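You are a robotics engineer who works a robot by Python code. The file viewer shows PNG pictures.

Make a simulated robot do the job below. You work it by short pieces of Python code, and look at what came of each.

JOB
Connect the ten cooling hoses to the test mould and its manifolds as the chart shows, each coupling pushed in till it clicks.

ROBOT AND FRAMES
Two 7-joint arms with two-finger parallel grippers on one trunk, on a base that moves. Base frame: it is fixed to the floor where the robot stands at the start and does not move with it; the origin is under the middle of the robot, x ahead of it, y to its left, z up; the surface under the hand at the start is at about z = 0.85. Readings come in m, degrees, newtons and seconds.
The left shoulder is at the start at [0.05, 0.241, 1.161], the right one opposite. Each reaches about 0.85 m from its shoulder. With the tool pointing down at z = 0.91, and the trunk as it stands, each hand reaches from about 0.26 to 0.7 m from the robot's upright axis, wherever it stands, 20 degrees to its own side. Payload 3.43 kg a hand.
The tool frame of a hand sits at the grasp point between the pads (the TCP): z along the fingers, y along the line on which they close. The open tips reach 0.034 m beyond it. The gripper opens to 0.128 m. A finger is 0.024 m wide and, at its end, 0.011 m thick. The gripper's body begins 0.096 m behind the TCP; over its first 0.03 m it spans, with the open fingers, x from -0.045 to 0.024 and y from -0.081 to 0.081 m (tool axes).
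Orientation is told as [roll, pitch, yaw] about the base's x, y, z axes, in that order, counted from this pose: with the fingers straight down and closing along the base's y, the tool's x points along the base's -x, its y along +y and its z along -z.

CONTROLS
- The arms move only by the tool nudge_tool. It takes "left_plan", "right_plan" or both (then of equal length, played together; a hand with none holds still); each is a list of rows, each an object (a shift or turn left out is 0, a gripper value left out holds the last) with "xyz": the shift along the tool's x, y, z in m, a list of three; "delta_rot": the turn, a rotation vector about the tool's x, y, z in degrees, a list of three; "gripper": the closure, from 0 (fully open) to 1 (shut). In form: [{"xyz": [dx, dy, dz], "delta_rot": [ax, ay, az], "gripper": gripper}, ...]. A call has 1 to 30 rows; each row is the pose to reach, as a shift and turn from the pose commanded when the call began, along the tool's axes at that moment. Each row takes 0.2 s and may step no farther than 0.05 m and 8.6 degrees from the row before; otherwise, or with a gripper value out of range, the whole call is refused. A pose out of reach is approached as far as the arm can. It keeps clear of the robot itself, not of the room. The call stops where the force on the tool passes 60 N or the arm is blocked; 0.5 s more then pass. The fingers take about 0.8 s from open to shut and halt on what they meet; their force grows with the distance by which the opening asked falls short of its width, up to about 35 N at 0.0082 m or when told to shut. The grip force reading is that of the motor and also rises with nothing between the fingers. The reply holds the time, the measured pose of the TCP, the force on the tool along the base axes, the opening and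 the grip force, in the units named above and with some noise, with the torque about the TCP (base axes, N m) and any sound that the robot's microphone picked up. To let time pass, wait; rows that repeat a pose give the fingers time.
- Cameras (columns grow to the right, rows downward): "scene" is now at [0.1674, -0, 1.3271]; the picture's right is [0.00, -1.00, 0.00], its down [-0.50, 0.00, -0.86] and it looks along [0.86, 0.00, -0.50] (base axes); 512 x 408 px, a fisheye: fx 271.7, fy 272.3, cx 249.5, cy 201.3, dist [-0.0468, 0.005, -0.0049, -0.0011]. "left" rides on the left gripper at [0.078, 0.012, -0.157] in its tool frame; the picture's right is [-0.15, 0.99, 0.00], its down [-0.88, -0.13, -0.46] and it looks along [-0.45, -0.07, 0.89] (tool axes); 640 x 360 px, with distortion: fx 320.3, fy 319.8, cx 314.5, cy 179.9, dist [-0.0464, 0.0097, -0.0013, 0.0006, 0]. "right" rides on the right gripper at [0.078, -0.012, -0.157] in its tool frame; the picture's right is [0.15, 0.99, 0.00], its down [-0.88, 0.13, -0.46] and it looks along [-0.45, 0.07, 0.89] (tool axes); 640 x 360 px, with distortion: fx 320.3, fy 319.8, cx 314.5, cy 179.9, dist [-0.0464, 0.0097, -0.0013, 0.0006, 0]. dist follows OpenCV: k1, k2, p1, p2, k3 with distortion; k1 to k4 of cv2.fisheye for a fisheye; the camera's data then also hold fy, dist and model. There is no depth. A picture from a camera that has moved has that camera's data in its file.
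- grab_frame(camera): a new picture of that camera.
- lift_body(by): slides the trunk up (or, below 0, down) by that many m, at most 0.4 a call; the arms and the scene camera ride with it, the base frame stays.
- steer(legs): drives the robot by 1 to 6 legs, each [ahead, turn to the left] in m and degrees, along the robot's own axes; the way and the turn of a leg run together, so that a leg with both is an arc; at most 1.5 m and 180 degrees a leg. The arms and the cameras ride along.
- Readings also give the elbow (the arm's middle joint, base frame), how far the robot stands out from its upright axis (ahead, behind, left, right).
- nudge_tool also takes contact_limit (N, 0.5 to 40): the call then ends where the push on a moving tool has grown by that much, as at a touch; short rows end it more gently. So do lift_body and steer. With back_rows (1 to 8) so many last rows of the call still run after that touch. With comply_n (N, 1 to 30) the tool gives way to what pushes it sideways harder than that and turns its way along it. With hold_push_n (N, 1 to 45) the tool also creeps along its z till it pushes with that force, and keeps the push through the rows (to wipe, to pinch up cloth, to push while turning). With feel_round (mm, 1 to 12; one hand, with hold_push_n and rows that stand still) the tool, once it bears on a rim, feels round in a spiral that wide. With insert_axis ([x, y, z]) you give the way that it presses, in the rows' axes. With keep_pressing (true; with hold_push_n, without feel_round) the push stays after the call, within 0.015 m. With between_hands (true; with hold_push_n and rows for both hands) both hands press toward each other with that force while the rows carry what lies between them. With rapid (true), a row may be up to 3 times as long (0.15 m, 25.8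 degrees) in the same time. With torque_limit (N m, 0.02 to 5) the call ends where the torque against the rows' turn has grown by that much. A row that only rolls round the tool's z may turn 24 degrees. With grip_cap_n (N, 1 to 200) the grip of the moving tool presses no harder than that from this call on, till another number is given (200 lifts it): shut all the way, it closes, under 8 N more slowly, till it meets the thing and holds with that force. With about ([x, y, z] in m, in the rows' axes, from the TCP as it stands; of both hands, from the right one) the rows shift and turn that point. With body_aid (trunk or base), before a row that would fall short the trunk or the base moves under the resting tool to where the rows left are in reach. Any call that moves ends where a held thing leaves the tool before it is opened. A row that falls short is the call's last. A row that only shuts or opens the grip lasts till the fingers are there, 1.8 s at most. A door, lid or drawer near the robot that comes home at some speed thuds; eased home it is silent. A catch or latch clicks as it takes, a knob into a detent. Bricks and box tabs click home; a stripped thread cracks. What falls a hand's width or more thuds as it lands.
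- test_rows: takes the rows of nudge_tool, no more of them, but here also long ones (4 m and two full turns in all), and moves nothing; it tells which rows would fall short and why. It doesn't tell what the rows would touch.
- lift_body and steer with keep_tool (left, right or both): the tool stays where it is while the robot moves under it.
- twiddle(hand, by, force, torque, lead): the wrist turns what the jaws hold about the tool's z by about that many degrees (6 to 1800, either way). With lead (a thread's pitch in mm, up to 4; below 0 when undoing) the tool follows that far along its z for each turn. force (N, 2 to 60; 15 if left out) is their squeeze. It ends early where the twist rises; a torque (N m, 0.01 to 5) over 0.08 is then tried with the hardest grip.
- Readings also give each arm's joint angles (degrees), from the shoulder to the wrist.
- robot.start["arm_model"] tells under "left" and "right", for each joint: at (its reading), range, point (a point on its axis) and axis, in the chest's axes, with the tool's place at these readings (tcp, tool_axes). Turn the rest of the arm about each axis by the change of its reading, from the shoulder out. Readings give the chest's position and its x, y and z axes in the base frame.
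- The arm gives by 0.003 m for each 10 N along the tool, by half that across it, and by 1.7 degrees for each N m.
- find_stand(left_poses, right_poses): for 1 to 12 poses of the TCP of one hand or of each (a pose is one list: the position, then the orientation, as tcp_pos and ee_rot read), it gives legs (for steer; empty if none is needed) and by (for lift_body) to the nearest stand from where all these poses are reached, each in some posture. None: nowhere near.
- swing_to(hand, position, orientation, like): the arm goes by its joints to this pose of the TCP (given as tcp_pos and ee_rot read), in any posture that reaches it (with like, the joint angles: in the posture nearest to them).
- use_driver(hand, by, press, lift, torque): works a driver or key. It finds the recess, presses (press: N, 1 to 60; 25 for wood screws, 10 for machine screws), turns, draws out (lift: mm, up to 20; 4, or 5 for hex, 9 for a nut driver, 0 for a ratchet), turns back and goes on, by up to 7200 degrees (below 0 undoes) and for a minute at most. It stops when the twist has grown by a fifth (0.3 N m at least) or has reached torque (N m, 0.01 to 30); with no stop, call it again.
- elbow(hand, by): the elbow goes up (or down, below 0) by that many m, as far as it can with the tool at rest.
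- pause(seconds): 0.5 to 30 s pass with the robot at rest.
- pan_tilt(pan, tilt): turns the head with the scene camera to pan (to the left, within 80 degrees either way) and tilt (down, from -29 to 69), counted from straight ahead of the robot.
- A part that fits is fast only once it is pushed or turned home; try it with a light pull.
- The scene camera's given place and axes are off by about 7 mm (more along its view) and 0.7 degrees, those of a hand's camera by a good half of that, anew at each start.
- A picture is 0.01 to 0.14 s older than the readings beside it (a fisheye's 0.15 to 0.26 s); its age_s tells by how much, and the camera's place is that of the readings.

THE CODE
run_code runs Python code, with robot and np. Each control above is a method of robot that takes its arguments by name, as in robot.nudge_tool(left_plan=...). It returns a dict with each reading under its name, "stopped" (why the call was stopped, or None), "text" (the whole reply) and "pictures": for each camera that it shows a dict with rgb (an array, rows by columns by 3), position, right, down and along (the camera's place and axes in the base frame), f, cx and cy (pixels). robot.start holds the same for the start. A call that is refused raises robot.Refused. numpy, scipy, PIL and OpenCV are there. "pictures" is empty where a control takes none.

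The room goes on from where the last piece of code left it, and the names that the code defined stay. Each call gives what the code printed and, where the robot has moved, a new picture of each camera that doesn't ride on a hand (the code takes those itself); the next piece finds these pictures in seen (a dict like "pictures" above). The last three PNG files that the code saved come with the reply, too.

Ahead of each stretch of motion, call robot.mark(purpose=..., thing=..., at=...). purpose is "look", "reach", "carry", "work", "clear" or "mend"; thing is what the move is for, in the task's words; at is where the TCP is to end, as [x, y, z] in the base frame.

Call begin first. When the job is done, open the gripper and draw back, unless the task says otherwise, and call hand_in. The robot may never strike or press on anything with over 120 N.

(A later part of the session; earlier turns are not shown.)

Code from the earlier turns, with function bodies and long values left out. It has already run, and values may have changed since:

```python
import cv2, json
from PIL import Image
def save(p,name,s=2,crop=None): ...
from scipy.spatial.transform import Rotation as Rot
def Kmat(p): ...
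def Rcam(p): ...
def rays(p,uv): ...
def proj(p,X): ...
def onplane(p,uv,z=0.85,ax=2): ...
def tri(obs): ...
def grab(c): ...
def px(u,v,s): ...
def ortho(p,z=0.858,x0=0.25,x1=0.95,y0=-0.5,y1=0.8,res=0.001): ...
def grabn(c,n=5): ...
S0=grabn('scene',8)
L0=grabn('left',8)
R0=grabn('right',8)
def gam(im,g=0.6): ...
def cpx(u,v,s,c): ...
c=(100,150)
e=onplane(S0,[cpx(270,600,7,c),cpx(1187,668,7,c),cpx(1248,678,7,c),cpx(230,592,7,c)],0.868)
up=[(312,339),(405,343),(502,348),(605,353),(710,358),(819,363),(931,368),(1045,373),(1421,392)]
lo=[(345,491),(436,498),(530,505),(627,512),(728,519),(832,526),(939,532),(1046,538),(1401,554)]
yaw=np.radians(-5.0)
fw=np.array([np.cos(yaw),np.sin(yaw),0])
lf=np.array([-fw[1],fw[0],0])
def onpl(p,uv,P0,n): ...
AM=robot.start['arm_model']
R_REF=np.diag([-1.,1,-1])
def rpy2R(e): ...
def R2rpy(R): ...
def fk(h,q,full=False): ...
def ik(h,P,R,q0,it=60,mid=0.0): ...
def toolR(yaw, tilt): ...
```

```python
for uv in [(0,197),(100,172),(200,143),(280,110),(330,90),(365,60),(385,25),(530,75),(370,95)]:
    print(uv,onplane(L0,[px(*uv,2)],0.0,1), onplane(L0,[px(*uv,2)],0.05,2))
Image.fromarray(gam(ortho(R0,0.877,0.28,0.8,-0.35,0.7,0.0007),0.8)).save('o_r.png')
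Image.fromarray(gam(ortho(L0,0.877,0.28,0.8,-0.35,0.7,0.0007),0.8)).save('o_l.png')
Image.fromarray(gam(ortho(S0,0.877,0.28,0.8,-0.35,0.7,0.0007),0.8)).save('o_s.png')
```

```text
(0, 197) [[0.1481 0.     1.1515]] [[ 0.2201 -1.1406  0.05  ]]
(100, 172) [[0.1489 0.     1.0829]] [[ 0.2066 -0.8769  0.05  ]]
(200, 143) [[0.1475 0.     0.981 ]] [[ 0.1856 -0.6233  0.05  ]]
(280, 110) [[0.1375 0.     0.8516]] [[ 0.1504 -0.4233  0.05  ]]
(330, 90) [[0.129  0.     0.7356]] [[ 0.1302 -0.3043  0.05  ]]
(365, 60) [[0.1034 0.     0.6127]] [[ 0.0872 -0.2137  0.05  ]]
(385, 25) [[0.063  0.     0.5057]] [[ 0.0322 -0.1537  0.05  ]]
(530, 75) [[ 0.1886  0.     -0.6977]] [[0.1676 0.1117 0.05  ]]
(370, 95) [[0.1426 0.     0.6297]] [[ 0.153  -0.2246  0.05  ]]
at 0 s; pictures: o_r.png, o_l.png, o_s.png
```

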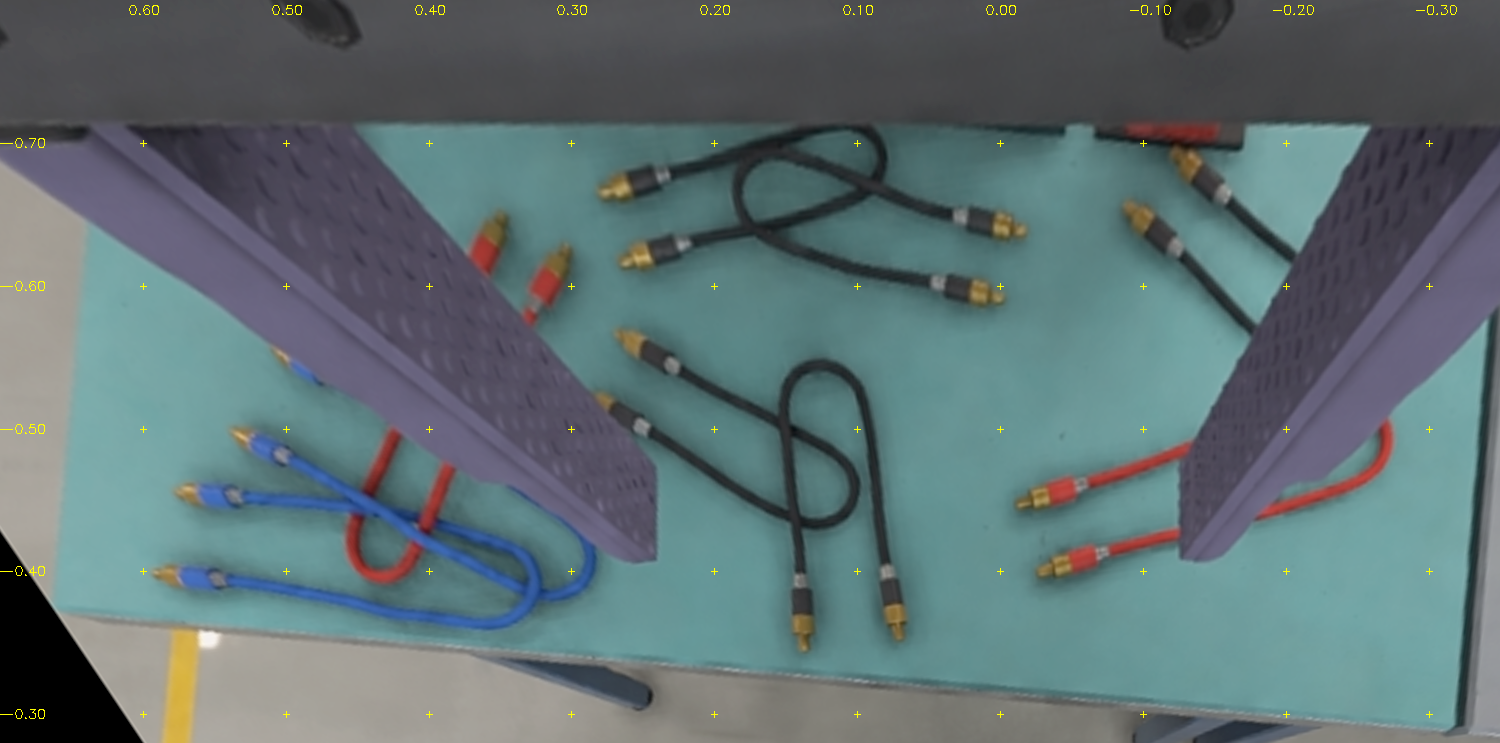

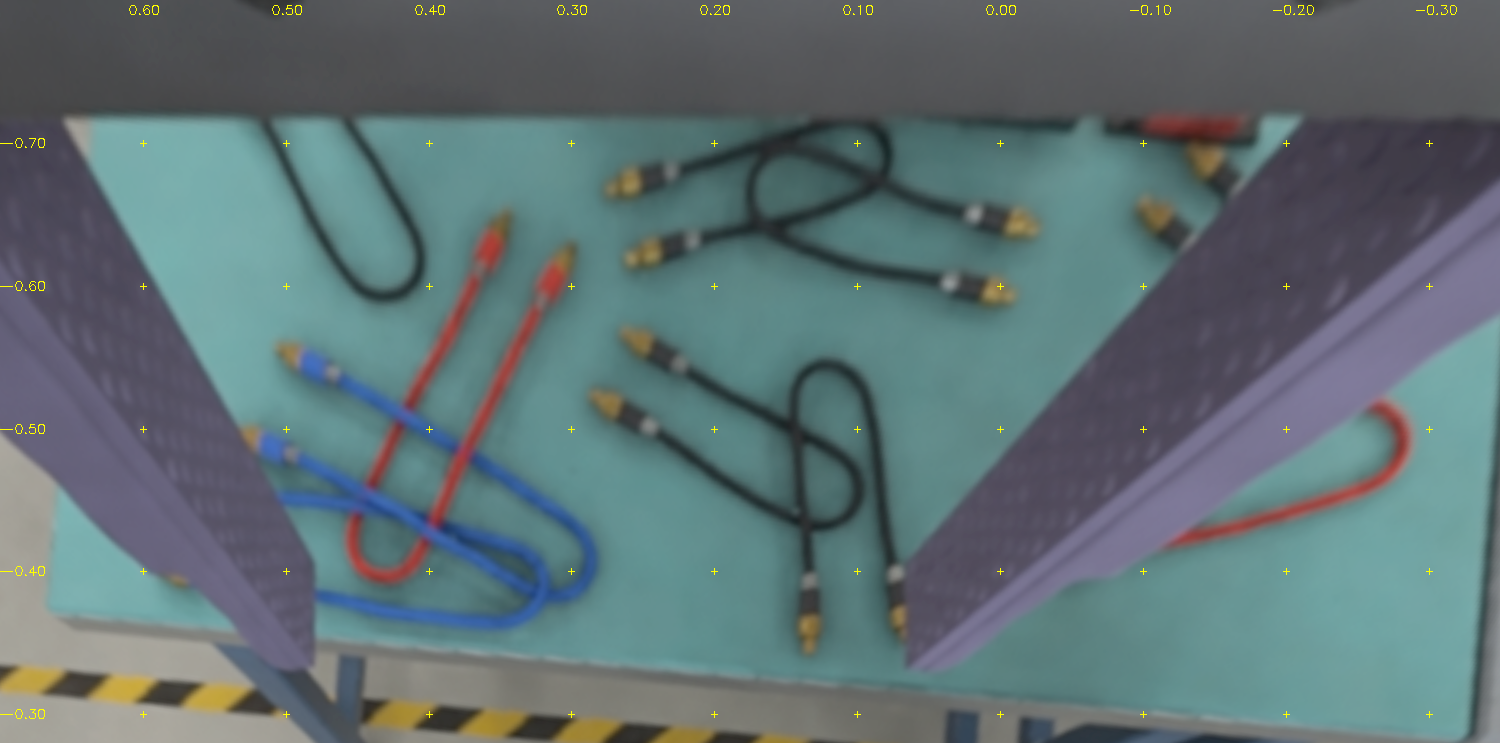

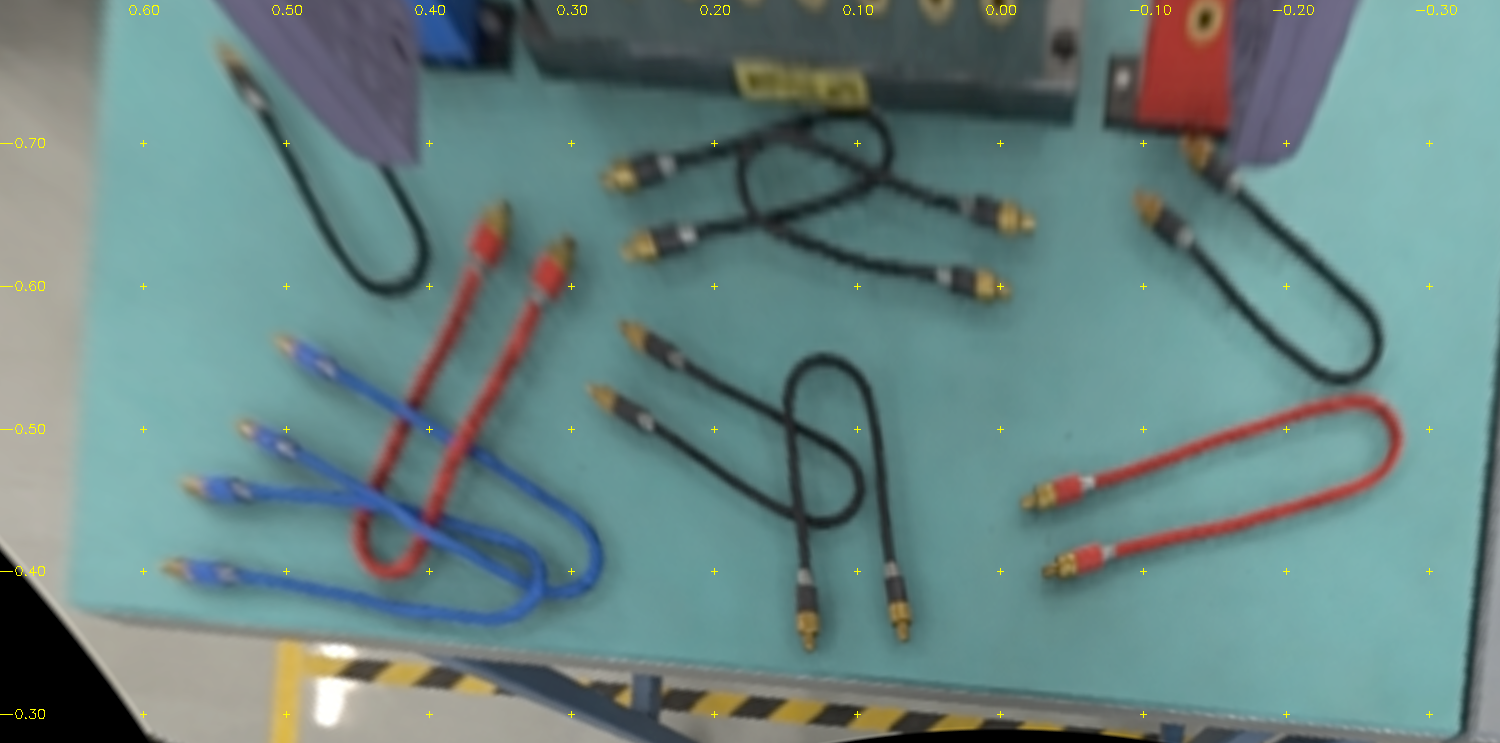

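```python
ENDS={'K1a':(0.673,0.250,102),'K1b':(0.625,0.236,104),'K2a':(0.645,0.010,-103),'K2b':(0.599,0.028,-100),
'K3a':(0.553,0.242,57),'K3b':(0.510,0.262,54),'K4a':(0.380,0.138,-178),'K4b':(0.387,0.075,-170),
'K5a':(0.637,-0.112,43),'K5b':(0.674,-0.146,43),'K6a':(0.745,0.53,30),'R1a':(0.458,-0.043,107),'R1b':(0.409,-0.058,106),
'R2a':(0.625,0.358,-24),'R2b':(0.604,0.317,-28),'Baa':(0.545,0.48,60),'Bab':(0.489,0.514,60),'Bba':(0.455,0.55,86),'Bbb':(0.397,0.562,84)}
PORT0={}
for i in range(8):
    PORT0[i+1]=np.array([0.7641,0.282,0.9905])-0.04*i*lf;PORT0[i+9]=PORT0[i+1]-[0,0,0.07]
PORT0['OA']=np.array([0.728,-0.1297,0.99]);PORT0['OB']=PORT0['OA']-[0,0,0.07]
PORT0['IA']=PORT0[1]+0.131*lf;PORT0['IB']=PORT0['IA']-[0,0,0.07]
rng=np.random.default_rng(0)
def tochest(P,R,base):
    Rb=Rot.from_euler('z',base[2],degrees=True).as_matrix()
    return Rb.T@(P-np.array([base[0],base[1],base[3]])),Rb.T@R
def solve(h,P,R,base,n=6):
    p,r=tochest(P,R,base);rg=np.array(AM[h]['range']);best=None
    sh=np.array(AM[h]['point'][1]);w=p-r[:,2]*0.236
    if np.linalg.norm(w-sh)>0.607: return None
    s=1 if h=='right' else -1
    for k in range(n):
        q0=np.array([40,40,-30*s,70,-30*s,60,0])+(rng.normal(size=7)*[25,20,30,20,50,30,90] if k else 0)
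        q,e=ik(h,p,r,np.clip(q0,rg[:,0],rg[:,1]),60,0.3)
        if e<1e-3:
            m=np.min(np.minimum(q-rg[:,0],rg[:,1]-q))
            if best is None or m>best[1]: best=(q,m,np.linalg.norm(w-sh))
            if m>20: break
    return best
def gpose(C,yaw,tilt,off=0.026):
    R=toolR(yaw,tilt);return np.array(C)-off*R[:,2],R
import time;t0=time.time()
for base in [(0,0,0,1.16),(0.09,0,0,1.2),(0.10,0.10,-5,1.2)]:
    print(base)
    for h in ('left','right'):
        s=''
        for k,(x,y,a) in ENDS.items():
            b=solve(h,*gpose((x,y,0.877),a,25),base,4);s+=' %s:%s'%(k,'-' if b is None else '%.0f/%.2f'%b[1:])
        print(h,s);s=''
        for k in ['IB',9,12,14,16,'OB']:
            b=solve(h,*gpose(PORT0[k]-0.022*fw,-5,25),base,3);s+=' %s:%s'%(k,'-' if b is None else '%.0f/%.2f'%b[1:])
        print('   ',s)
print(time.time()-t0)
```

```text
(0, 0, 0, 1.16)
left  K1a:- K1b:- K2a:- K2b:31/0.58 K3a:3/0.45 K3b:0/0.40 K4a:- K4b:- K5a:- K5b:- K6a:- R1a:0/0.59 R1b:- R2a:34/0.50 R2b:10/0.48 Baa:13/0.46 Bab:12/0.42 Bba:29/0.45 Bbb:13/0.40
     IB:- 9:29/0.58 12:16/0.58 14:25/0.58 16:5/0.60 OB:-
right  K1a:- K1b:- K2a:- K2b:- K3a:0/0.59 K3b:0/0.57 K4a:2/0.59 K4b:13/0.56 K5a:45/0.51 K5b:47/0.55 K6a:- R1a:44/0.45 R1b:36/0.40 R2a:- R2b:- Baa:- Bab:- Bba:- Bbb:-
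     IB:- 9:- 12:- 14:- 16:- OB:33/0.56
(0.09, 0, 0, 1.2)
left  K1a:1/0.57 K1b:18/0.53 K2a:- K2b:40/0.50 K3a:11/0.37 K3b:0/0.32 K4a:32/0.37 K4b:29/0.39 K5a:- K5b:- K6a:31/0.57 R1a:6/0.53 R1b:- R2a:12/0.43 R2b:38/0.40 Baa:18/0.39 Bab:27/0.35 Bba:11/0.38 Bbb:20/0.33
     IB:29/0.54 9:16/0.50 12:13/0.49 14:15/0.50 16:32/0.52 OB:5/0.58
right  K1a:- K1b:- K2a:- K2b:- K3a:8/0.53 K3b:5/0.52 K4a:10/0.53 K4b:19/0.50 K5a:45/0.43 K5b:44/0.46 K6a:- R1a:30/0.37 R1b:20/0.32 R2a:- R2b:- Baa:- Bab:- Bba:- Bbb:-
     IB:- 9:- 12:- 14:6/0.58 16:22/0.53 OB:24/0.47
(0.1, 0.1, -5, 1.2)
left  K1a:18/0.57 K1b:- K2a:29/0.55 K2b:32/0.50 K3a:- K3b:16/0.33 K4a:26/0.38 K4b:21/0.41 K5a:- K5b:- K6a:24/0.51 R1a:- R1b:- R2a:31/0.37 R2b:26/0.35 Baa:6/0.33 Bab:13/0.29 Bba:5/0.31 Bbb:6/0.26
     IB:31/0.48 9:10/0.46 12:11/0.48 14:28/0.51 16:22/0.54 OB:-
right  K1a:- K1b:7/0.60 K2a:- K2b:12/0.57 K3a:22/0.48 K3b:19/0.46 K4a:23/0.47 K4b:29/0.45 K5a:41/0.44 K5b:42/0.48 K6a:- R1a:31/0.37 R1b:20/0.32 R2a:- R2b:- Baa:- Bab:- Bba:- Bbb:-
     IB:- 9:- 12:3/0.59 14:22/0.54 16:26/0.51 OB:32/0.47
8.415781021118164
at 0 s; pictures: none, as the robot has not moved
```

```python
def camtool(h):
    s=1 if h=='left' else -1
    p=dict(L0 if h=='left' else R0)
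    return p
st=robot.start
CT={}
for h,p in (('left',L0),('right',R0)):
    P=np.array(st[h+'_tcp_pos']);R=rpy2R(st[h+'_ee_rot'])
    print(h,R.T@(p['position']-P),(R.T@Rcam(p)).T)
    s=1 if h=='left' else -1
    q=dict(p);q['position']=R.T@(p['position']-P);Rc=R.T@Rcam(p);q['right'],q['down'],q['along']=Rc.T
    CT[h]=q
def planeview(q,y,res=0.0002):
    zs=np.arange(-0.06,0.05,res);xs=np.arange(-0.04,0.04,res)
    X,Z=np.meshgrid(xs,zs);P=np.c_[X.ravel(),np.full(X.size,y),Z.ravel()]
    u=proj(q,P).astype(np.float32)
    im=np.ascontiguousarray(cv2.remap(q['rgb'],u[:,0].reshape(X.shape),u[:,1].reshape(X.shape),cv2.INTER_CUBIC))
    for x in (-0.012,0,0.012):
        cv2.line(im,(int((x+0.04)/res),0),(int((x+0.04)/res),len(zs)),(255,255,0),1)
    for z in (0,0.034): cv2.line(im,(0,int((z+0.06)/res)),(len(xs),int((z+0.06)/res)),(255,255,0),1)
    return im
Image.fromarray(gam(np.hstack([planeview(CT[h],y) for h in CT for y in (-0.064,0.064)]),0.7)).save('a.png')
```

```text
left [ 0.0787  0.0115 -0.1562] [[-0.1458  0.9893  0.0002]
 [-0.8801 -0.1296 -0.4567]
 [-0.4518 -0.0667  0.8896]]
right [ 0.0767 -0.011  -0.1569] [[ 0.1471  0.9891 -0.0006]
 [-0.8813  0.1308 -0.4542]
 [-0.4491  0.0673  0.8909]]
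at 0 s; pictures: a.png
```

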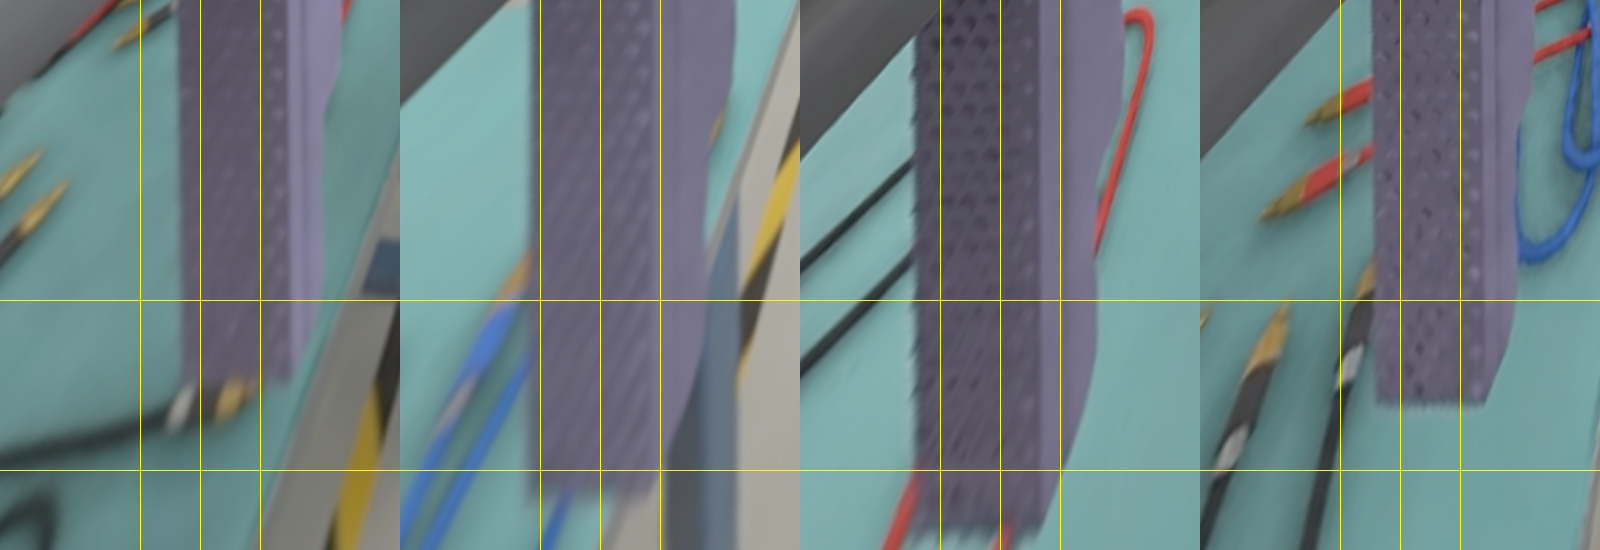

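```python
for h in AM: print(h,fk(h,[0]*7,True)[3].round(2).tolist(),fk(h,[0]*7)[1].round(2).tolist())
def allsol(h,P,R,base,n=40):
    p,r=tochest(P,R,base);rg=np.array(AM[h]['range']);out=[]
    for k in range(n):
        q,e=ik(h,p,r,rng.uniform(rg[:,0],rg[:,1]),60,0.0)
        if e<1e-3:
            el=fk(h,q,True)[2][3]+[base[0],base[1],base[3]]
            out.append(np.r_[q,el,np.min(np.minimum(q-rg[:,0],rg[:,1]-q))])
    out=np.array(out)
    return out[np.lexsort((out[:,9],np.sign(out[:,5])))] if len(out) else out
base=(0.10,0,0,1.22)
np.set_printoptions(precision=2)
print(allsol('left',*gpose(PORT0[11]-0.022*fw,-5,20),base))
print(allsol('left',*gpose((0.625,0.236,0.877),104,20),base))
print(allsol('left',*gpose((0.6,0.03,0.877),-100,20),base))
print(allsol('right',*gpose(PORT0[16]-0.022*fw,-5,20),base))
np.set_printoptions(precision=4)
```

```text
left [[0.0, -1.0, 0.0], [1.0, 0.0, 0.0], [-0.0, -0.0, 1.0], [-0.0, -1.0, -0.0], [-0.0, -0.0, 1.0], [0.0, -1.0, -0.0], [-0.0, -0.0, 1.0]] [[-1.0, -0.0, 0.0], [-0.0, 1.0, 0.0], [-0.0, 0.0, -1.0]]
right [[0.0, -1.0, 0.0], [-1.0, 0.0, 0.0], [0.0, -0.0, -1.0], [-0.0, -1.0, -0.0], [-0.0, -0.0, -1.0], [-0.0, -1.0, 0.0], [0.0, -0.0, -1.0]] [[-1.0, 0.0, 0.0], [0.0, 1.0, -0.0], [-0.0, -0.0, -1.0]]
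[[  48.14  -18.96   19.64   77.9   -24.08 -100.01  -18.66    0.38    0.15    1.04    4.04]
 [  52.31   18.94  -32.39   77.87   33.07  -96.77   21.03    0.4     0.33    1.05   18.23]
 [  69.97   32.52  -67.21   77.87   59.31  -81.14   35.89    0.41    0.39    1.13   33.86]
 [ 109.36   25.82 -133.99   77.89  102.47  -45.58   42.15    0.42    0.36    1.3    13.01]
 [ 112.4    22.83 -140.44   77.89  108.75  -41.52   40.51    0.42    0.35    1.32    6.56]
 [  46.55  -13.54   12.03   77.89  164.    102.    166.91    0.38    0.17    1.03    0.  ]
 [  49.73  -22.54   25.11   77.89  150.53   98.21  157.74    0.38    0.13    1.05    0.46]
 [  49.74  -22.55   25.13   77.9   150.51   98.22  157.71    0.38    0.13    1.05    0.45]
 [  62.21   28.71  -53.46   77.9  -129.82   87.63 -148.7     0.4     0.38    1.1    23.3 ]
 [  67.83   31.69  -63.54   77.89 -123.01   82.9  -145.2     0.41    0.39    1.13   26.8 ]
 [  86.04   34.81  -93.51   77.89 -105.17   68.26 -138.47    0.42    0.4     1.2    33.53]
 [ 109.96   25.29 -135.2    77.9   -76.42   44.83 -138.08    0.42    0.36    1.3    11.8 ]
 [ 113.37   21.69 -142.62   77.89  -68.87   40.14 -140.26    0.42    0.34    1.32    4.38]
 [ 114.13   20.74 -144.39   77.89  -66.84   39.01 -140.99    0.42    0.34    1.33    2.61]
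 [ 114.43   20.35 -145.12   77.91  -66.     38.54 -141.28    0.43    0.34    1.33    1.88]]
[[  43.37  -21.02   11.78   72.92  -47.3  -114.78   90.25    0.36    0.13    1.02    0.22]
 [  43.66  -22.21   13.58   72.96  -49.34 -113.87   89.31    0.36    0.13    1.02    0.79]
 [  43.75  -22.54   14.1    72.92  -49.92 -113.57   89.08    0.36    0.13    1.03    0.46]
 [  43.85  -22.89   14.63   72.91  -50.5  -113.29   88.83    0.36    0.13    1.03    0.11]
 [  43.86  -22.93   14.69   72.92  -50.57 -113.25   88.8     0.36    0.13    1.03    0.07]
 [  43.87  -22.95   14.73   72.91  -50.61 -113.23   88.78    0.36    0.13    1.03    0.05]
 [  61.6    21.12  -59.86   72.89   46.82 -114.97  142.73    0.41    0.34    1.09    0.03]
 [  65.96   23.12  -67.75   72.91   54.23 -111.39  145.94    0.42    0.35    1.11    3.61]
 [  76.6    25.38  -86.01   72.9    69.35 -102.32  151.01    0.43    0.36    1.15   12.68]
 [  92.55   22.9  -113.27   72.91   89.94  -87.34  153.75    0.44    0.34    1.23   18.25]
 [  43.59  -21.95   13.18   72.97  131.11  114.08  -90.48    0.36    0.13    1.02    0.92]
 [  64.17   22.38  -64.55   72.91 -128.68  112.88  -35.27    0.42    0.34    1.1     2.12]
 [  64.75   22.63  -65.6    72.92 -127.71  112.4   -34.85    0.42    0.34    1.1     2.6 ]
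 [  66.69   23.38  -69.04   72.91 -124.6   110.78  -33.59    0.42    0.35    1.11    4.22]
 [  70.2    24.42  -75.14   72.92 -119.36  107.84  -31.63    0.42    0.35    1.13    7.16]
 [  84.86   24.99  -99.93   72.92 -100.09   94.89  -26.91    0.44    0.35    1.19   20.11]
 [  90.11   23.77 -108.95   72.93  -93.33   89.83  -26.31    0.44    0.35    1.21   25.17]
 [  92.81   22.8  -113.71   72.93  -89.71   87.09  -26.24    0.44    0.34    1.23   27.91]
 [ 106.84   12.36 -141.82   72.91  -65.49   70.01  -30.07    0.45    0.3     1.29    5.18]]
[[  38.94   -6.03  -15.51   80.58   27.72 -114.67  -71.21    0.36    0.2     0.99    0.33]
 [  41.2     0.33  -23.6    80.57   38.2  -110.87  -64.87    0.37    0.24    1.      4.13]
 [  41.37    0.73  -24.11   80.59   38.84 -110.61  -64.52    0.37    0.24    1.      4.39]
 [  53.89   16.89  -51.15   80.57   66.19  -93.88  -51.5     0.4     0.32    1.05   21.12]
 [  65.6    23.05  -70.56   80.58   81.09  -81.39  -47.83    0.42    0.35    1.11   33.61]
 [  98.43   19.7  -121.65   80.6   122.05  -50.31  -54.71    0.45    0.33    1.25   25.35]
 [ 100.3    18.55 -124.81   80.59  125.58  -48.51  -56.3     0.45    0.32    1.26   22.19]
 [  39.49   -4.2   -17.77   80.59 -149.23  113.72  110.68    0.36    0.21    0.99    1.28]
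 [  62.52   21.9   -65.64   80.58 -102.48   84.52  131.58    0.41    0.34    1.09   30.48]
 [ 100.99   18.08 -125.99   80.59  -53.02   47.85  123.04    0.45    0.32    1.27   21.01]]
[[  50.45  -23.    -16.14   61.65  -12.17  -98.48   28.98    0.38   -0.11    1.05    0.  ]
 [  50.48  -23.    -16.15   61.61  -12.15  -98.46   28.98    0.38   -0.11    1.05    0.  ]
 [  50.62  -22.58  -16.86   61.59  -11.33  -98.55   29.44    0.38   -0.12    1.05    0.42]
 [  50.57  -22.74  -16.59   61.6   -11.64  -98.52   29.26    0.38   -0.12    1.05    0.26]
 [  50.48  -23.    -16.15   61.6   -12.15  -98.46   28.99    0.38   -0.11    1.05    0.  ]
 [  50.49  -23.    -16.16   61.59  -12.15  -98.46   28.99    0.38   -0.11    1.05    0.  ]
 [  50.5   -22.96  -16.23   61.59  -12.06  -98.47   29.04    0.38   -0.12    1.05    0.04]
 [  55.57  -12.7   -34.25   61.59    9.08  -98.77   40.86    0.41   -0.16    1.06   10.3 ]
 [  82.81    2.42  -88.51   61.58   64.84  -79.19   66.32    0.46   -0.23    1.18   25.42]
 [  67.17   -1.96  -60.18   61.62 -142.35   92.27 -124.15    0.44   -0.21    1.11   21.04]
 [  89.11    2.01  -99.63   61.63 -104.98   73.04 -111.35    0.46   -0.23    1.21   25.01]
 [  93.53    0.94 -107.54   61.63  -97.59   68.44 -110.38    0.46   -0.23    1.23   23.94]
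 [ 102.68   -3.57 -124.91   61.64  -80.1    57.92 -110.61    0.45   -0.21    1.28   19.43]
 [ 104.87   -5.22 -129.42   61.65  -75.08   55.16 -111.33    0.45   -0.2     1.29   17.58]]
at 0 s; pictures: none, as the robot has not moved
```

```python
def solveB(h,P,R,base,n=3):
    p,r=tochest(P,R,base);rg=np.array(AM[h]['range']);best=None
    sh=np.array(AM[h]['point'][1]);w=p-r[:,2]*0.236
    if np.linalg.norm(w-sh)>0.607: return None
    hd=np.degrees(np.arctan2(-r[1,0],-r[0,0]));s=1 if h=='left' else -1
    for q0 in ([70,32,-67,78,59,-81],[85,30,-95,78,75,-70],[50,50,-60,110,60,-85])[:n]:
        j7=(40+s*hd+180)%360-180
        q,e=ik(h,p,r,np.r_[q0,np.clip(j7,-165,165)],60,0.3)
        if e<1e-3 and q[5]<0:
            m=np.min(np.minimum(q-rg[:,0],rg[:,1]-q))
            if best is None or m>best[1]: best=(q,m,np.linalg.norm(w-sh))
    return best
for base in [(0.11,0.045,-5,1.22),(0.11,0.045,0,1.22),(0.11,0.045,0,1.16)]:
    print(base)
    for h in ('left','right'):
        s=''
        for k,(x,y,a) in ENDS.items():
            b=solveB(h,*gpose((x,y,0.877),a,20),base);s+='' if b is None else ' %s:%.0f/%.2f/%.0f'%(k,b[1],b[2],b[0][6])
        print(h,s);s=''
        for k in ['IA','IB',9,12,13,14,16,'OB',1,4,5,8]:
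            b=solveB(h,*gpose(PORT0[k]-0.022*fw,-5,20),base);s+='' if b is None else ' %s:%.0f/%.2f'%(k,b[1],b[2])
        print('   ',s)
```

```text
(0.11, 0.045, -5, 1.22)
left  K1a:20/0.53/150 K1b:11/0.49/161 K2a:40/0.53/-51 K2b:42/0.47/-38 K3a:20/0.36/138 K3b:17/0.31/139 K4a:23/0.34/-92 K4b:30/0.36/-81 K6a:49/0.54/45 R2a:36/0.39/15 R2b:30/0.37/19 Baa:28/0.36/104 Bab:20/0.32/104 Bba:23/0.34/123 Bbb:15/0.30/123
     IA:39/0.50 IB:47/0.51 9:43/0.48 12:40/0.48 13:39/0.48 14:38/0.50 16:31/0.52 OB:2/0.59 1:37/0.47 4:35/0.47 5:35/0.48 8:32/0.52
right  K2b:7/0.58/156 K3a:8/0.53/23 K3b:5/0.51/35 K4a:14/0.48/-95 K4b:23/0.45/-104 K5a:48/0.44/9 K5b:48/0.48/-2 R1a:30/0.37/-40 R1b:19/0.32/-35
     14:10/0.58 16:26/0.54 OB:39/0.49 8:27/0.53
(0.11, 0.045, 0, 1.22)
left  K1a:20/0.55/145 K1b:15/0.51/157 K2a:32/0.55/-55 K2b:41/0.49/-42 K3a:21/0.38/135 K3b:20/0.33/137 K4a:28/0.36/-95 K4b:33/0.38/-84 K6a:48/0.55/42 R2a:41/0.41/13 R2b:34/0.38/17 Baa:32/0.37/104 Bab:23/0.34/101 Bba:27/0.35/121 Bbb:17/0.31/121
     IA:39/0.52 IB:46/0.53 9:43/0.50 12:40/0.50 13:40/0.51 14:36/0.52 16:23/0.55 1:37/0.49 4:36/0.50 5:35/0.50 8:23/0.54
right  K1b:0/0.60/-60 K2a:11/0.59/152 K2b:10/0.56/162 K3a:14/0.51/28 K3b:11/0.50/39 K4a:20/0.47/-91 K4b:29/0.44/-100 K5a:44/0.42/12 K5b:49/0.46/2 R1a:25/0.34/-38 R1b:14/0.29/-33
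     13:9/0.58 14:19/0.56 16:35/0.52 OB:38/0.47 5:10/0.58 8:33/0.51
(0.11, 0.045, 0, 1.16)
left  K1a:17/0.55/146 K1b:14/0.51/158 K2a:33/0.54/-52 K2b:38/0.49/-39 K3a:22/0.37/136 K3b:18/0.31/138 K4a:25/0.34/-93 K4b:31/0.37/-82 K6a:42/0.55/42 R2a:38/0.40/14 R2b:32/0.37/18 Baa:26/0.36/101 Bab:20/0.32/97 Bba:22/0.34/117 Bbb:15/0.30/114
     IA:33/0.53 IB:40/0.52 9:38/0.49 12:37/0.50 13:36/0.50 14:36/0.51 16:23/0.54 1:33/0.50 4:32/0.50 5:32/0.51 8:23/0.55
right  K1b:3/0.60/-55 K2a:13/0.59/153 K2b:8/0.55/164 K3a:15/0.50/30 K3b:11/0.49/41 K4a:20/0.46/-89 K4b:27/0.43/-98 K5a:42/0.41/13 K5b:44/0.45/3 R1a:23/0.33/-35 R1b:11/0.28/-29
     13:10/0.58 14:19/0.56 16:33/0.51 OB:35/0.46 5:9/0.59 8:30/0.52
at 0 s; pictures: none, as the robot has not moved
```

```python
print(onplane(L0,[px(783,178,2),px(373,200,2),px(323,204,2)],0.0))
print(onplane(R0,[px(893,195,2),px(478,92,2),px(423,76,2)],0.0))
print('casters',onplane(L0,[px(530,78,2),px(462,84,2),px(370,98,2),px(300,112,2)],0.04))
save(gam(L0['rgb']),'a.png',4,(80,0,440,160))
save(S0,'b.png',6,(110,40,310,165))
```

```text
[[ 0.4624  0.6215  0.    ]
 [ 0.372  -0.3094  0.    ]
 [ 0.3627 -0.4281  0.    ]]
[[ 0.4505  0.6361  0.    ]
 [ 0.3738 -0.2786  0.    ]
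 [ 0.3587 -0.3918  0.    ]]
casters [[ 0.1734  0.109   0.04  ]
 [ 0.1629 -0.0323  0.04  ]
 [ 0.1588 -0.2304  0.04  ]
 [ 0.1614 -0.3874  0.04  ]]
at 0 s; pictures: a.png, b.png
```

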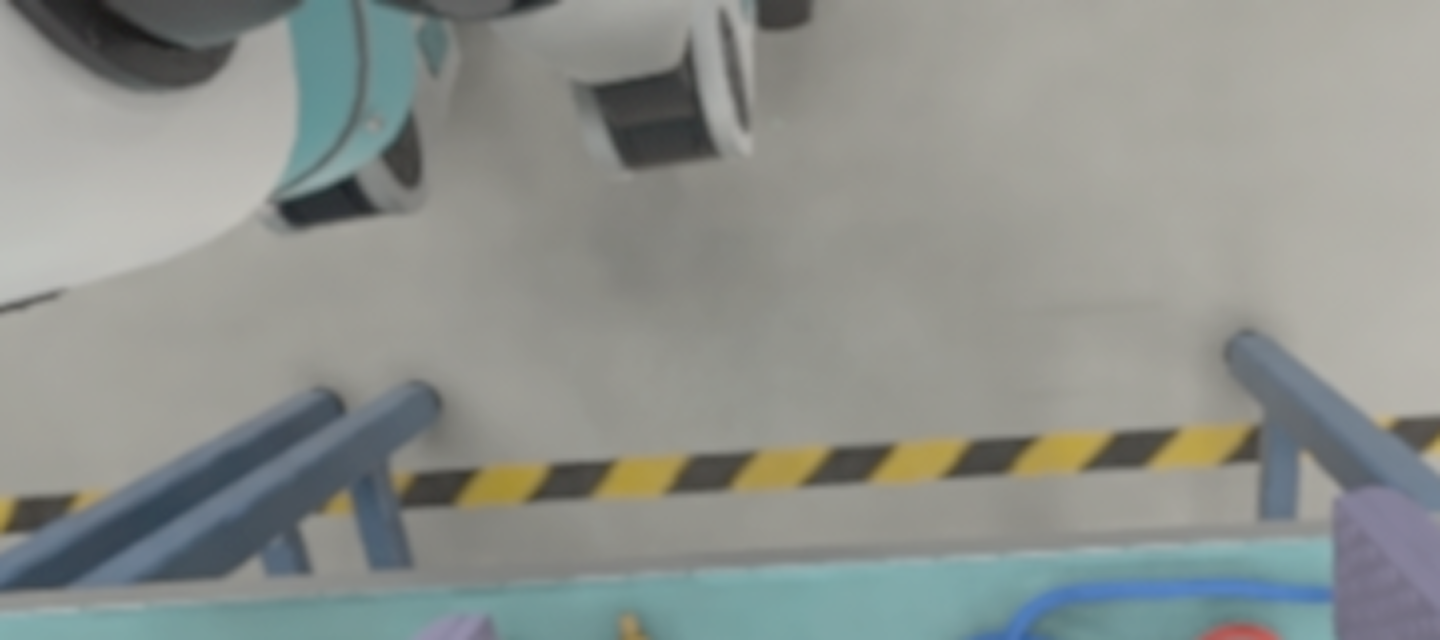

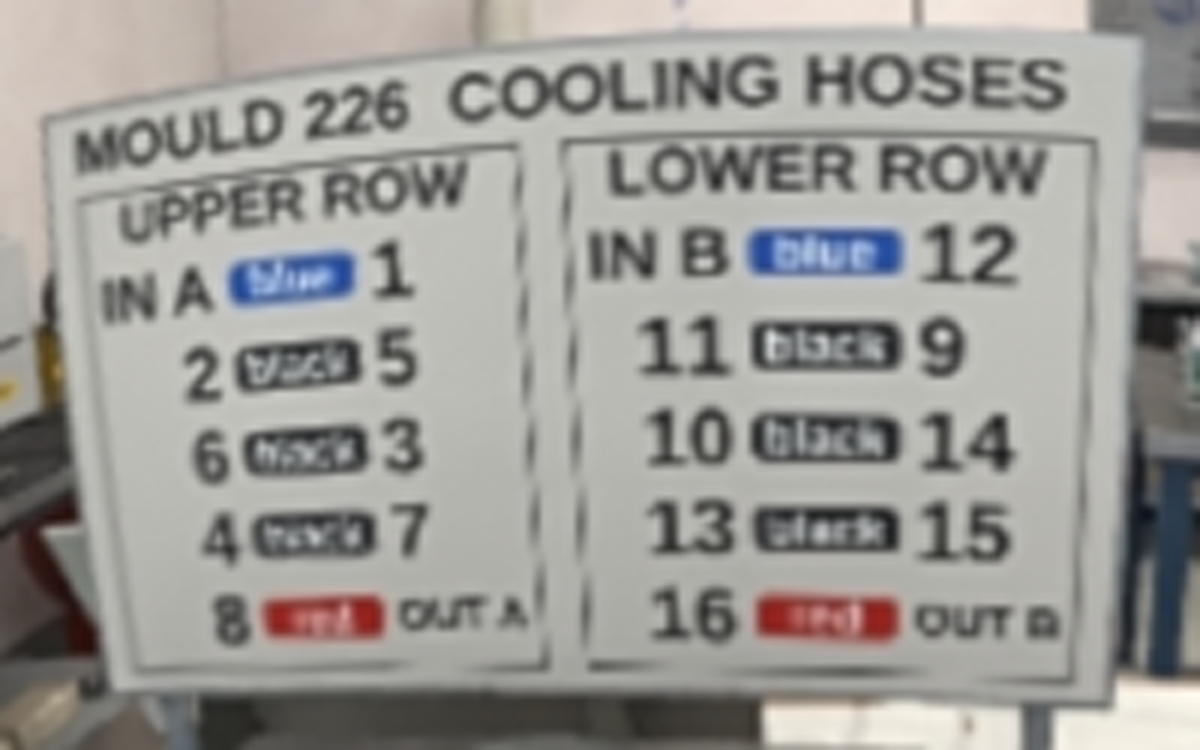

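```python
LOG=[]
def show(r,keys=None):
    LOG.append(r)
    print(r['text'] if keys is None else {k:r.get(k) for k in keys})
robot.mark(purpose='reach',thing='working stand at the test mould',at=[0.316,0.357,1.367])
r=robot.lift_body(by=0.06);show(r,['stopped','chest position'])
r=robot.steer(legs=[[0.061,45],[0.061,-45]]);show(r)
robot.mark(purpose='look',thing='hoses and test mould',at=r['right_tcp_pos'])
r=robot.pan_tilt(pan=14,tilt=52);show(r,['stopped','head pan, tilt'])
```

```text
{'stopped': None, 'chest position': [0.0011, 0.0002, 1.2217]}
time: 5.9
left_tcp_pos: [0.3059, 0.362, 1.3662]
left_ee_rot: [0.0, 0.0, 1.3]
left_ft_force: [-0.2, 0.3, 0.0]
left_torque: [0.02, -0.01, 0.01]
left_finger_gap: 0.128
left_finger_force: 0.1
left_joint angles: [23.7, 142.8, 21.8, 101.3, -23.8, 115.1, -153.2]
left_elbow: [0.066, 0.4651, 1.4598]
right_tcp_pos: [0.4107, 0.0799, 1.3169]
right_ee_rot: [-0.1, 0.0, 1.4]
right_ft_force: [0.8, 0.9, 0.4]
right_torque: [-0.02, -0.01, 0.02]
right_finger_gap: 0.1278
right_finger_force: 0.1
right_joint angles: [127.2, 3.5, -69.1, 79.3, -53.9, 115.1, -88.8]
right_elbow: [0.406, -0.1889, 1.4107]
trunk travel left (down, up): [-0.392, 0.009]
robot x, y, heading: [0.1103, 0.042, 1.1]
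stands out: [0.363, 0.28, 0.495, 0.306]
chest position: [0.107, 0.0467, 1.2215]
chest axes: [[0.9998, 0.0222, 0.0006], [-0.0222, 0.9998, -0.0002], [-0.0006, 0.0002, 1.0]]
head pan, tilt: [0.0, 30.1]
{'stopped': None, 'head pan, tilt': [3.3, 35.1]}
at 7 s; pictures: scene
```

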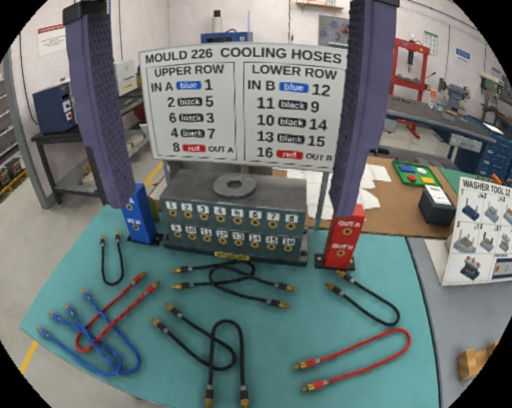

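```python
S1=grabn('scene',6);L1=grabn('left',4);R1=grabn('right',4)
ST=LOG[-1]
def chestT(st):
    return np.array(st['chest position']),np.array(st['chest axes']).T
base=(0.109,0.044,1.2,1.2215)
def swingsim(h,qt,st):
    q0=np.array(st[h+'_joint angles']);c,Rc=chestT(st)
    for s in np.linspace(0,1,11):
        P,R,pts,ax=fk(h,q0+(qt-q0)*s,True)
        print('%.1f'%s,(c+Rc@P).round(2),'wrist',(c+Rc@pts[5]).round(2),'elbow',(c+Rc@pts[3]).round(2))
def hover(C,yaw,tilt,d):
    P,R=gpose(C,yaw,tilt);return P-d*R[:,2],R
PL,RL=hover((0.66,0.25,0.877),102,20,0.16);b=solveB('left',PL,RL,base);qL=b[0];print(PL,R2rpy(RL),b);swingsim('left',qL,ST)
PR,RR=hover((0.62,-0.14,0.877),43,20,0.18);b=solveB('right',PR,RR,base);qR=b[0];print(PR,R2rpy(RR),b);swingsim('right',qR,ST)
save(S1,'a.png',5,(90,160,390,310))
```

```text
[0.6732 0.1878 1.0518] [  0. -20. 102.] (array([ 102.5208,    4.8522, -105.5118,   51.3292,   97.1219, -103.1897,  144.0229]), np.float64(11.810338242640768), np.float64(0.5670468211371683))
0.0 [0.31 0.36 1.37] wrist [0.31 0.36 1.6 ] elbow [0.06 0.47 1.46]
0.1 [0.37 0.35 1.41] wrist [0.3  0.49 1.58] elbow [0.06 0.53 1.4 ]
0.2 [0.44 0.39 1.49] wrist [0.32 0.59 1.52] elbow [0.08 0.57 1.34]
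0.3 [0.51 0.5  1.53] wrist [0.37 0.65 1.43] elbow [0.12 0.59 1.27]
0.4 [0.62 0.6  1.49] wrist [0.44 0.66 1.35] elbow [0.17 0.6  1.22]
0.5 [0.74 0.62 1.38] wrist [0.52 0.62 1.29] elbow [0.24 0.58 1.19]
0.6 [0.84 0.55 1.25] wrist [0.6  0.55 1.25] elbow [0.31 0.55 1.18]
0.7 [0.87 0.42 1.13] wrist [0.66 0.44 1.23] elbow [0.37 0.5  1.19]
0.8 [0.84 0.3  1.05] wrist [0.7  0.33 1.24] elbow [0.42 0.44 1.21]
0.9 [0.76 0.22 1.02] wrist [0.7  0.21 1.25] elbow [0.45 0.38 1.25]
1.0 [0.67 0.19 1.05] wrist [0.69 0.11 1.27] elbow [0.46 0.3  1.28]
[ 0.5685 -0.1881  1.0706] [  0. -20.  43.] (array([ 94.0213,  65.3097, -80.9822, 116.3422,  93.7564, -80.8807,   9.9852]), np.float64(27.65782157071368), np.float64(0.35572326730729875))
0.0 [0.41 0.08 1.32] wrist [0.41 0.08 1.55] elbow [ 0.41 -0.19  1.42]
0.1 [0.37 0.12 1.33] wrist [0.44 0.04 1.54] elbow [ 0.42 -0.22  1.4 ]
0.2 [0.35 0.15 1.38] wrist [0.47 0.01 1.52] elbow [ 0.42 -0.25  1.38]
0.3 [0.37 0.17 1.44] wrist [ 0.49 -0.03  1.5 ] elbow [ 0.42 -0.29  1.36]
0.4 [0.43 0.16 1.51] wrist [ 0.51 -0.06  1.47] elbow [ 0.42 -0.32  1.34]
0.5 [0.52 0.13 1.53] wrist [ 0.52 -0.09  1.44] elbow [ 0.41 -0.35  1.32]
0.6 [0.62 0.07 1.5 ] wrist [ 0.53 -0.13  1.41] elbow [ 0.4  -0.38  1.3 ]
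0.7 [0.7  0.01 1.41] wrist [ 0.53 -0.16  1.38] elbow [ 0.39 -0.4   1.28]
0.8 [ 0.72 -0.06  1.29] wrist [ 0.53 -0.19  1.35] elbow [ 0.37 -0.42  1.26]
0.9 [ 0.67 -0.13  1.16] wrist [ 0.52 -0.21  1.32] elbow [ 0.34 -0.45  1.25]
1.0 [ 0.57 -0.19  1.07] wrist [ 0.51 -0.24  1.29] elbow [ 0.32 -0.46  1.24]
at 7 s; pictures: a.png
```

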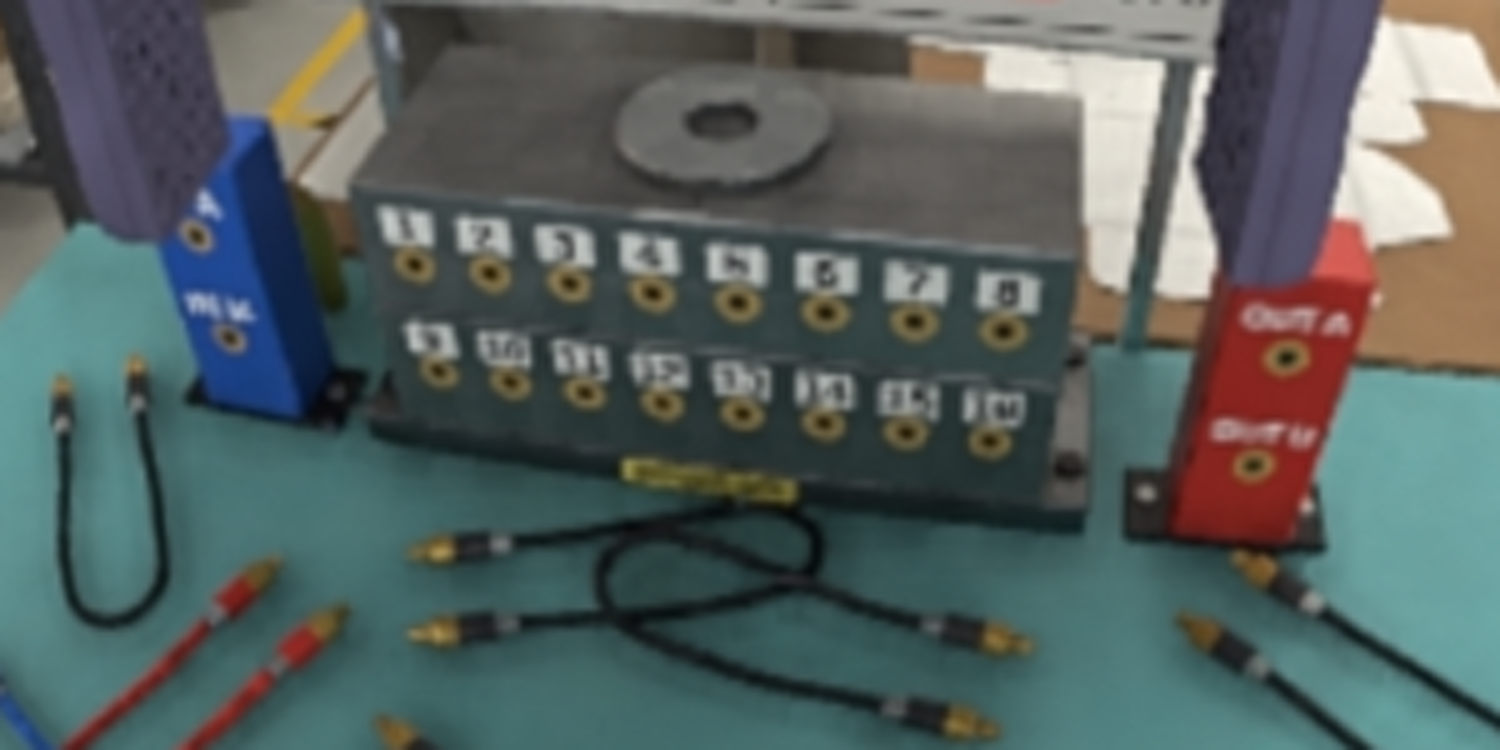

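```python
PR,RR=hover((0.62,-0.14,0.877),43,20,0.24);b=solveB('right',PR,RR,base);qR=b[0];print(PR,R2rpy(RR),b)
robot.mark(purpose='reach',thing='black hose at the right',at=PR.tolist())
try:
    r=robot.swing_to(hand='right',position=PR.tolist(),orientation=R2rpy(RR).tolist(),like=qR.tolist());show(r)
except robot.Refused as e: print('refused',e)
```

```text
[ 0.5535 -0.202   1.127 ] [  0. -20.  43.] (array([103.1954,  67.0406, -80.6009, 115.5188, 101.2552, -87.2464,   8.8705]), np.float64(27.753615113518435), np.float64(0.3592746512569837))
time: 12.5
left_tcp_pos: [0.3064, 0.3616, 1.3667]
left_ee_rot: [0.0, 0.0, 1.3]
left_ft_force: [-0.2, 0.3, 0.0]
left_torque: [0.01, 0.01, 0.02]
left_finger_gap: 0.128
left_finger_force: 0.1
left_joint angles: [23.7, 142.8, 21.7, 101.3, -23.8, 115.0, -153.2]
left_elbow: [0.066, 0.4651, 1.4598]
right_tcp_pos: [0.5534, -0.2022, 1.1275]
right_ee_rot: [-0.2, -20.1, 43.1]
right_ft_force: [0.7, 0.0, -0.3]
right_torque: [0.01, -0.06, 0.0]
right_finger_gap: 0.1278
right_finger_force: 0.0
right_joint angles: [101.3, 67.3, -78.4, 115.4, 100.7, -88.0, 8.5]
right_elbow: [0.3011, -0.4684, 1.2504]
trunk travel left (down, up): [-0.392, 0.009]
robot x, y, heading: [0.1104, 0.042, 1.0]
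stands out: [0.507, 0.28, 0.495, 0.585]
chest position: [0.1081, 0.0465, 1.2219]
chest axes: [[0.9998, 0.0218, 0.0001], [-0.0218, 0.9998, 0.0], [-0.0001, 0.0, 1.0]]
head pan, tilt: [3.3, 35.1]
at 12 s; pictures: scene
```

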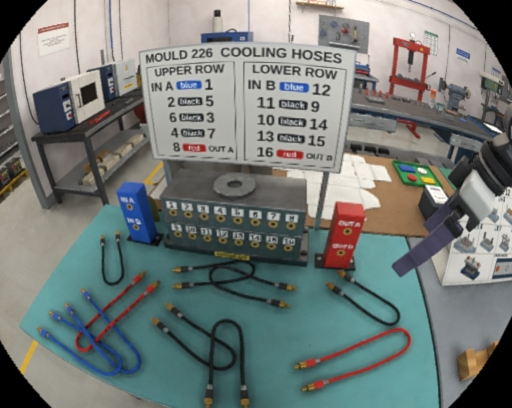

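```python
S2=grabn('scene',6);R2=grabn('right',4)
robot.mark(purpose='look',thing='hoses and test mould',at=r['right_tcp_pos'])
r=robot.pan_tilt(pan=10,tilt=52);show(r,['stopped','head pan, tilt'])
robot.pause(seconds=0.5)
S3=grabn('scene',8)
PL,RL=np.array([0.53,0.25,1.15]),toolR(60,20);b=solveB('left',PL,RL,base);qL=b[0];print(PL,R2rpy(RL),b)
robot.mark(purpose='reach',thing='black hose in front of the mould',at=PL.tolist())
try:
    r=robot.swing_to(hand='left',position=PL.tolist(),orientation=R2rpy(RL).tolist(),like=qL.tolist());show(r)
except robot.Refused as e: print('refused',e)
L2=grabn('left',4)
save(S3,'a.png',3);save(R2,'b.png',2);save(L2,'c.png',2)
```

```text
{'stopped': None, 'head pan, tilt': [10.1, 51.9]}
[0.53 0.25 1.15] [  0. -20.  60.] (array([ 128.6805,   34.7756, -107.1605,  109.9663,  105.621 ,  -98.2011,  127.4261]), np.float64(16.798940957891872), np.float64(0.38279758015244264))
refused it found no way there; nothing moved
at 14 s; pictures: scene, a.png, b.png, c.png
```

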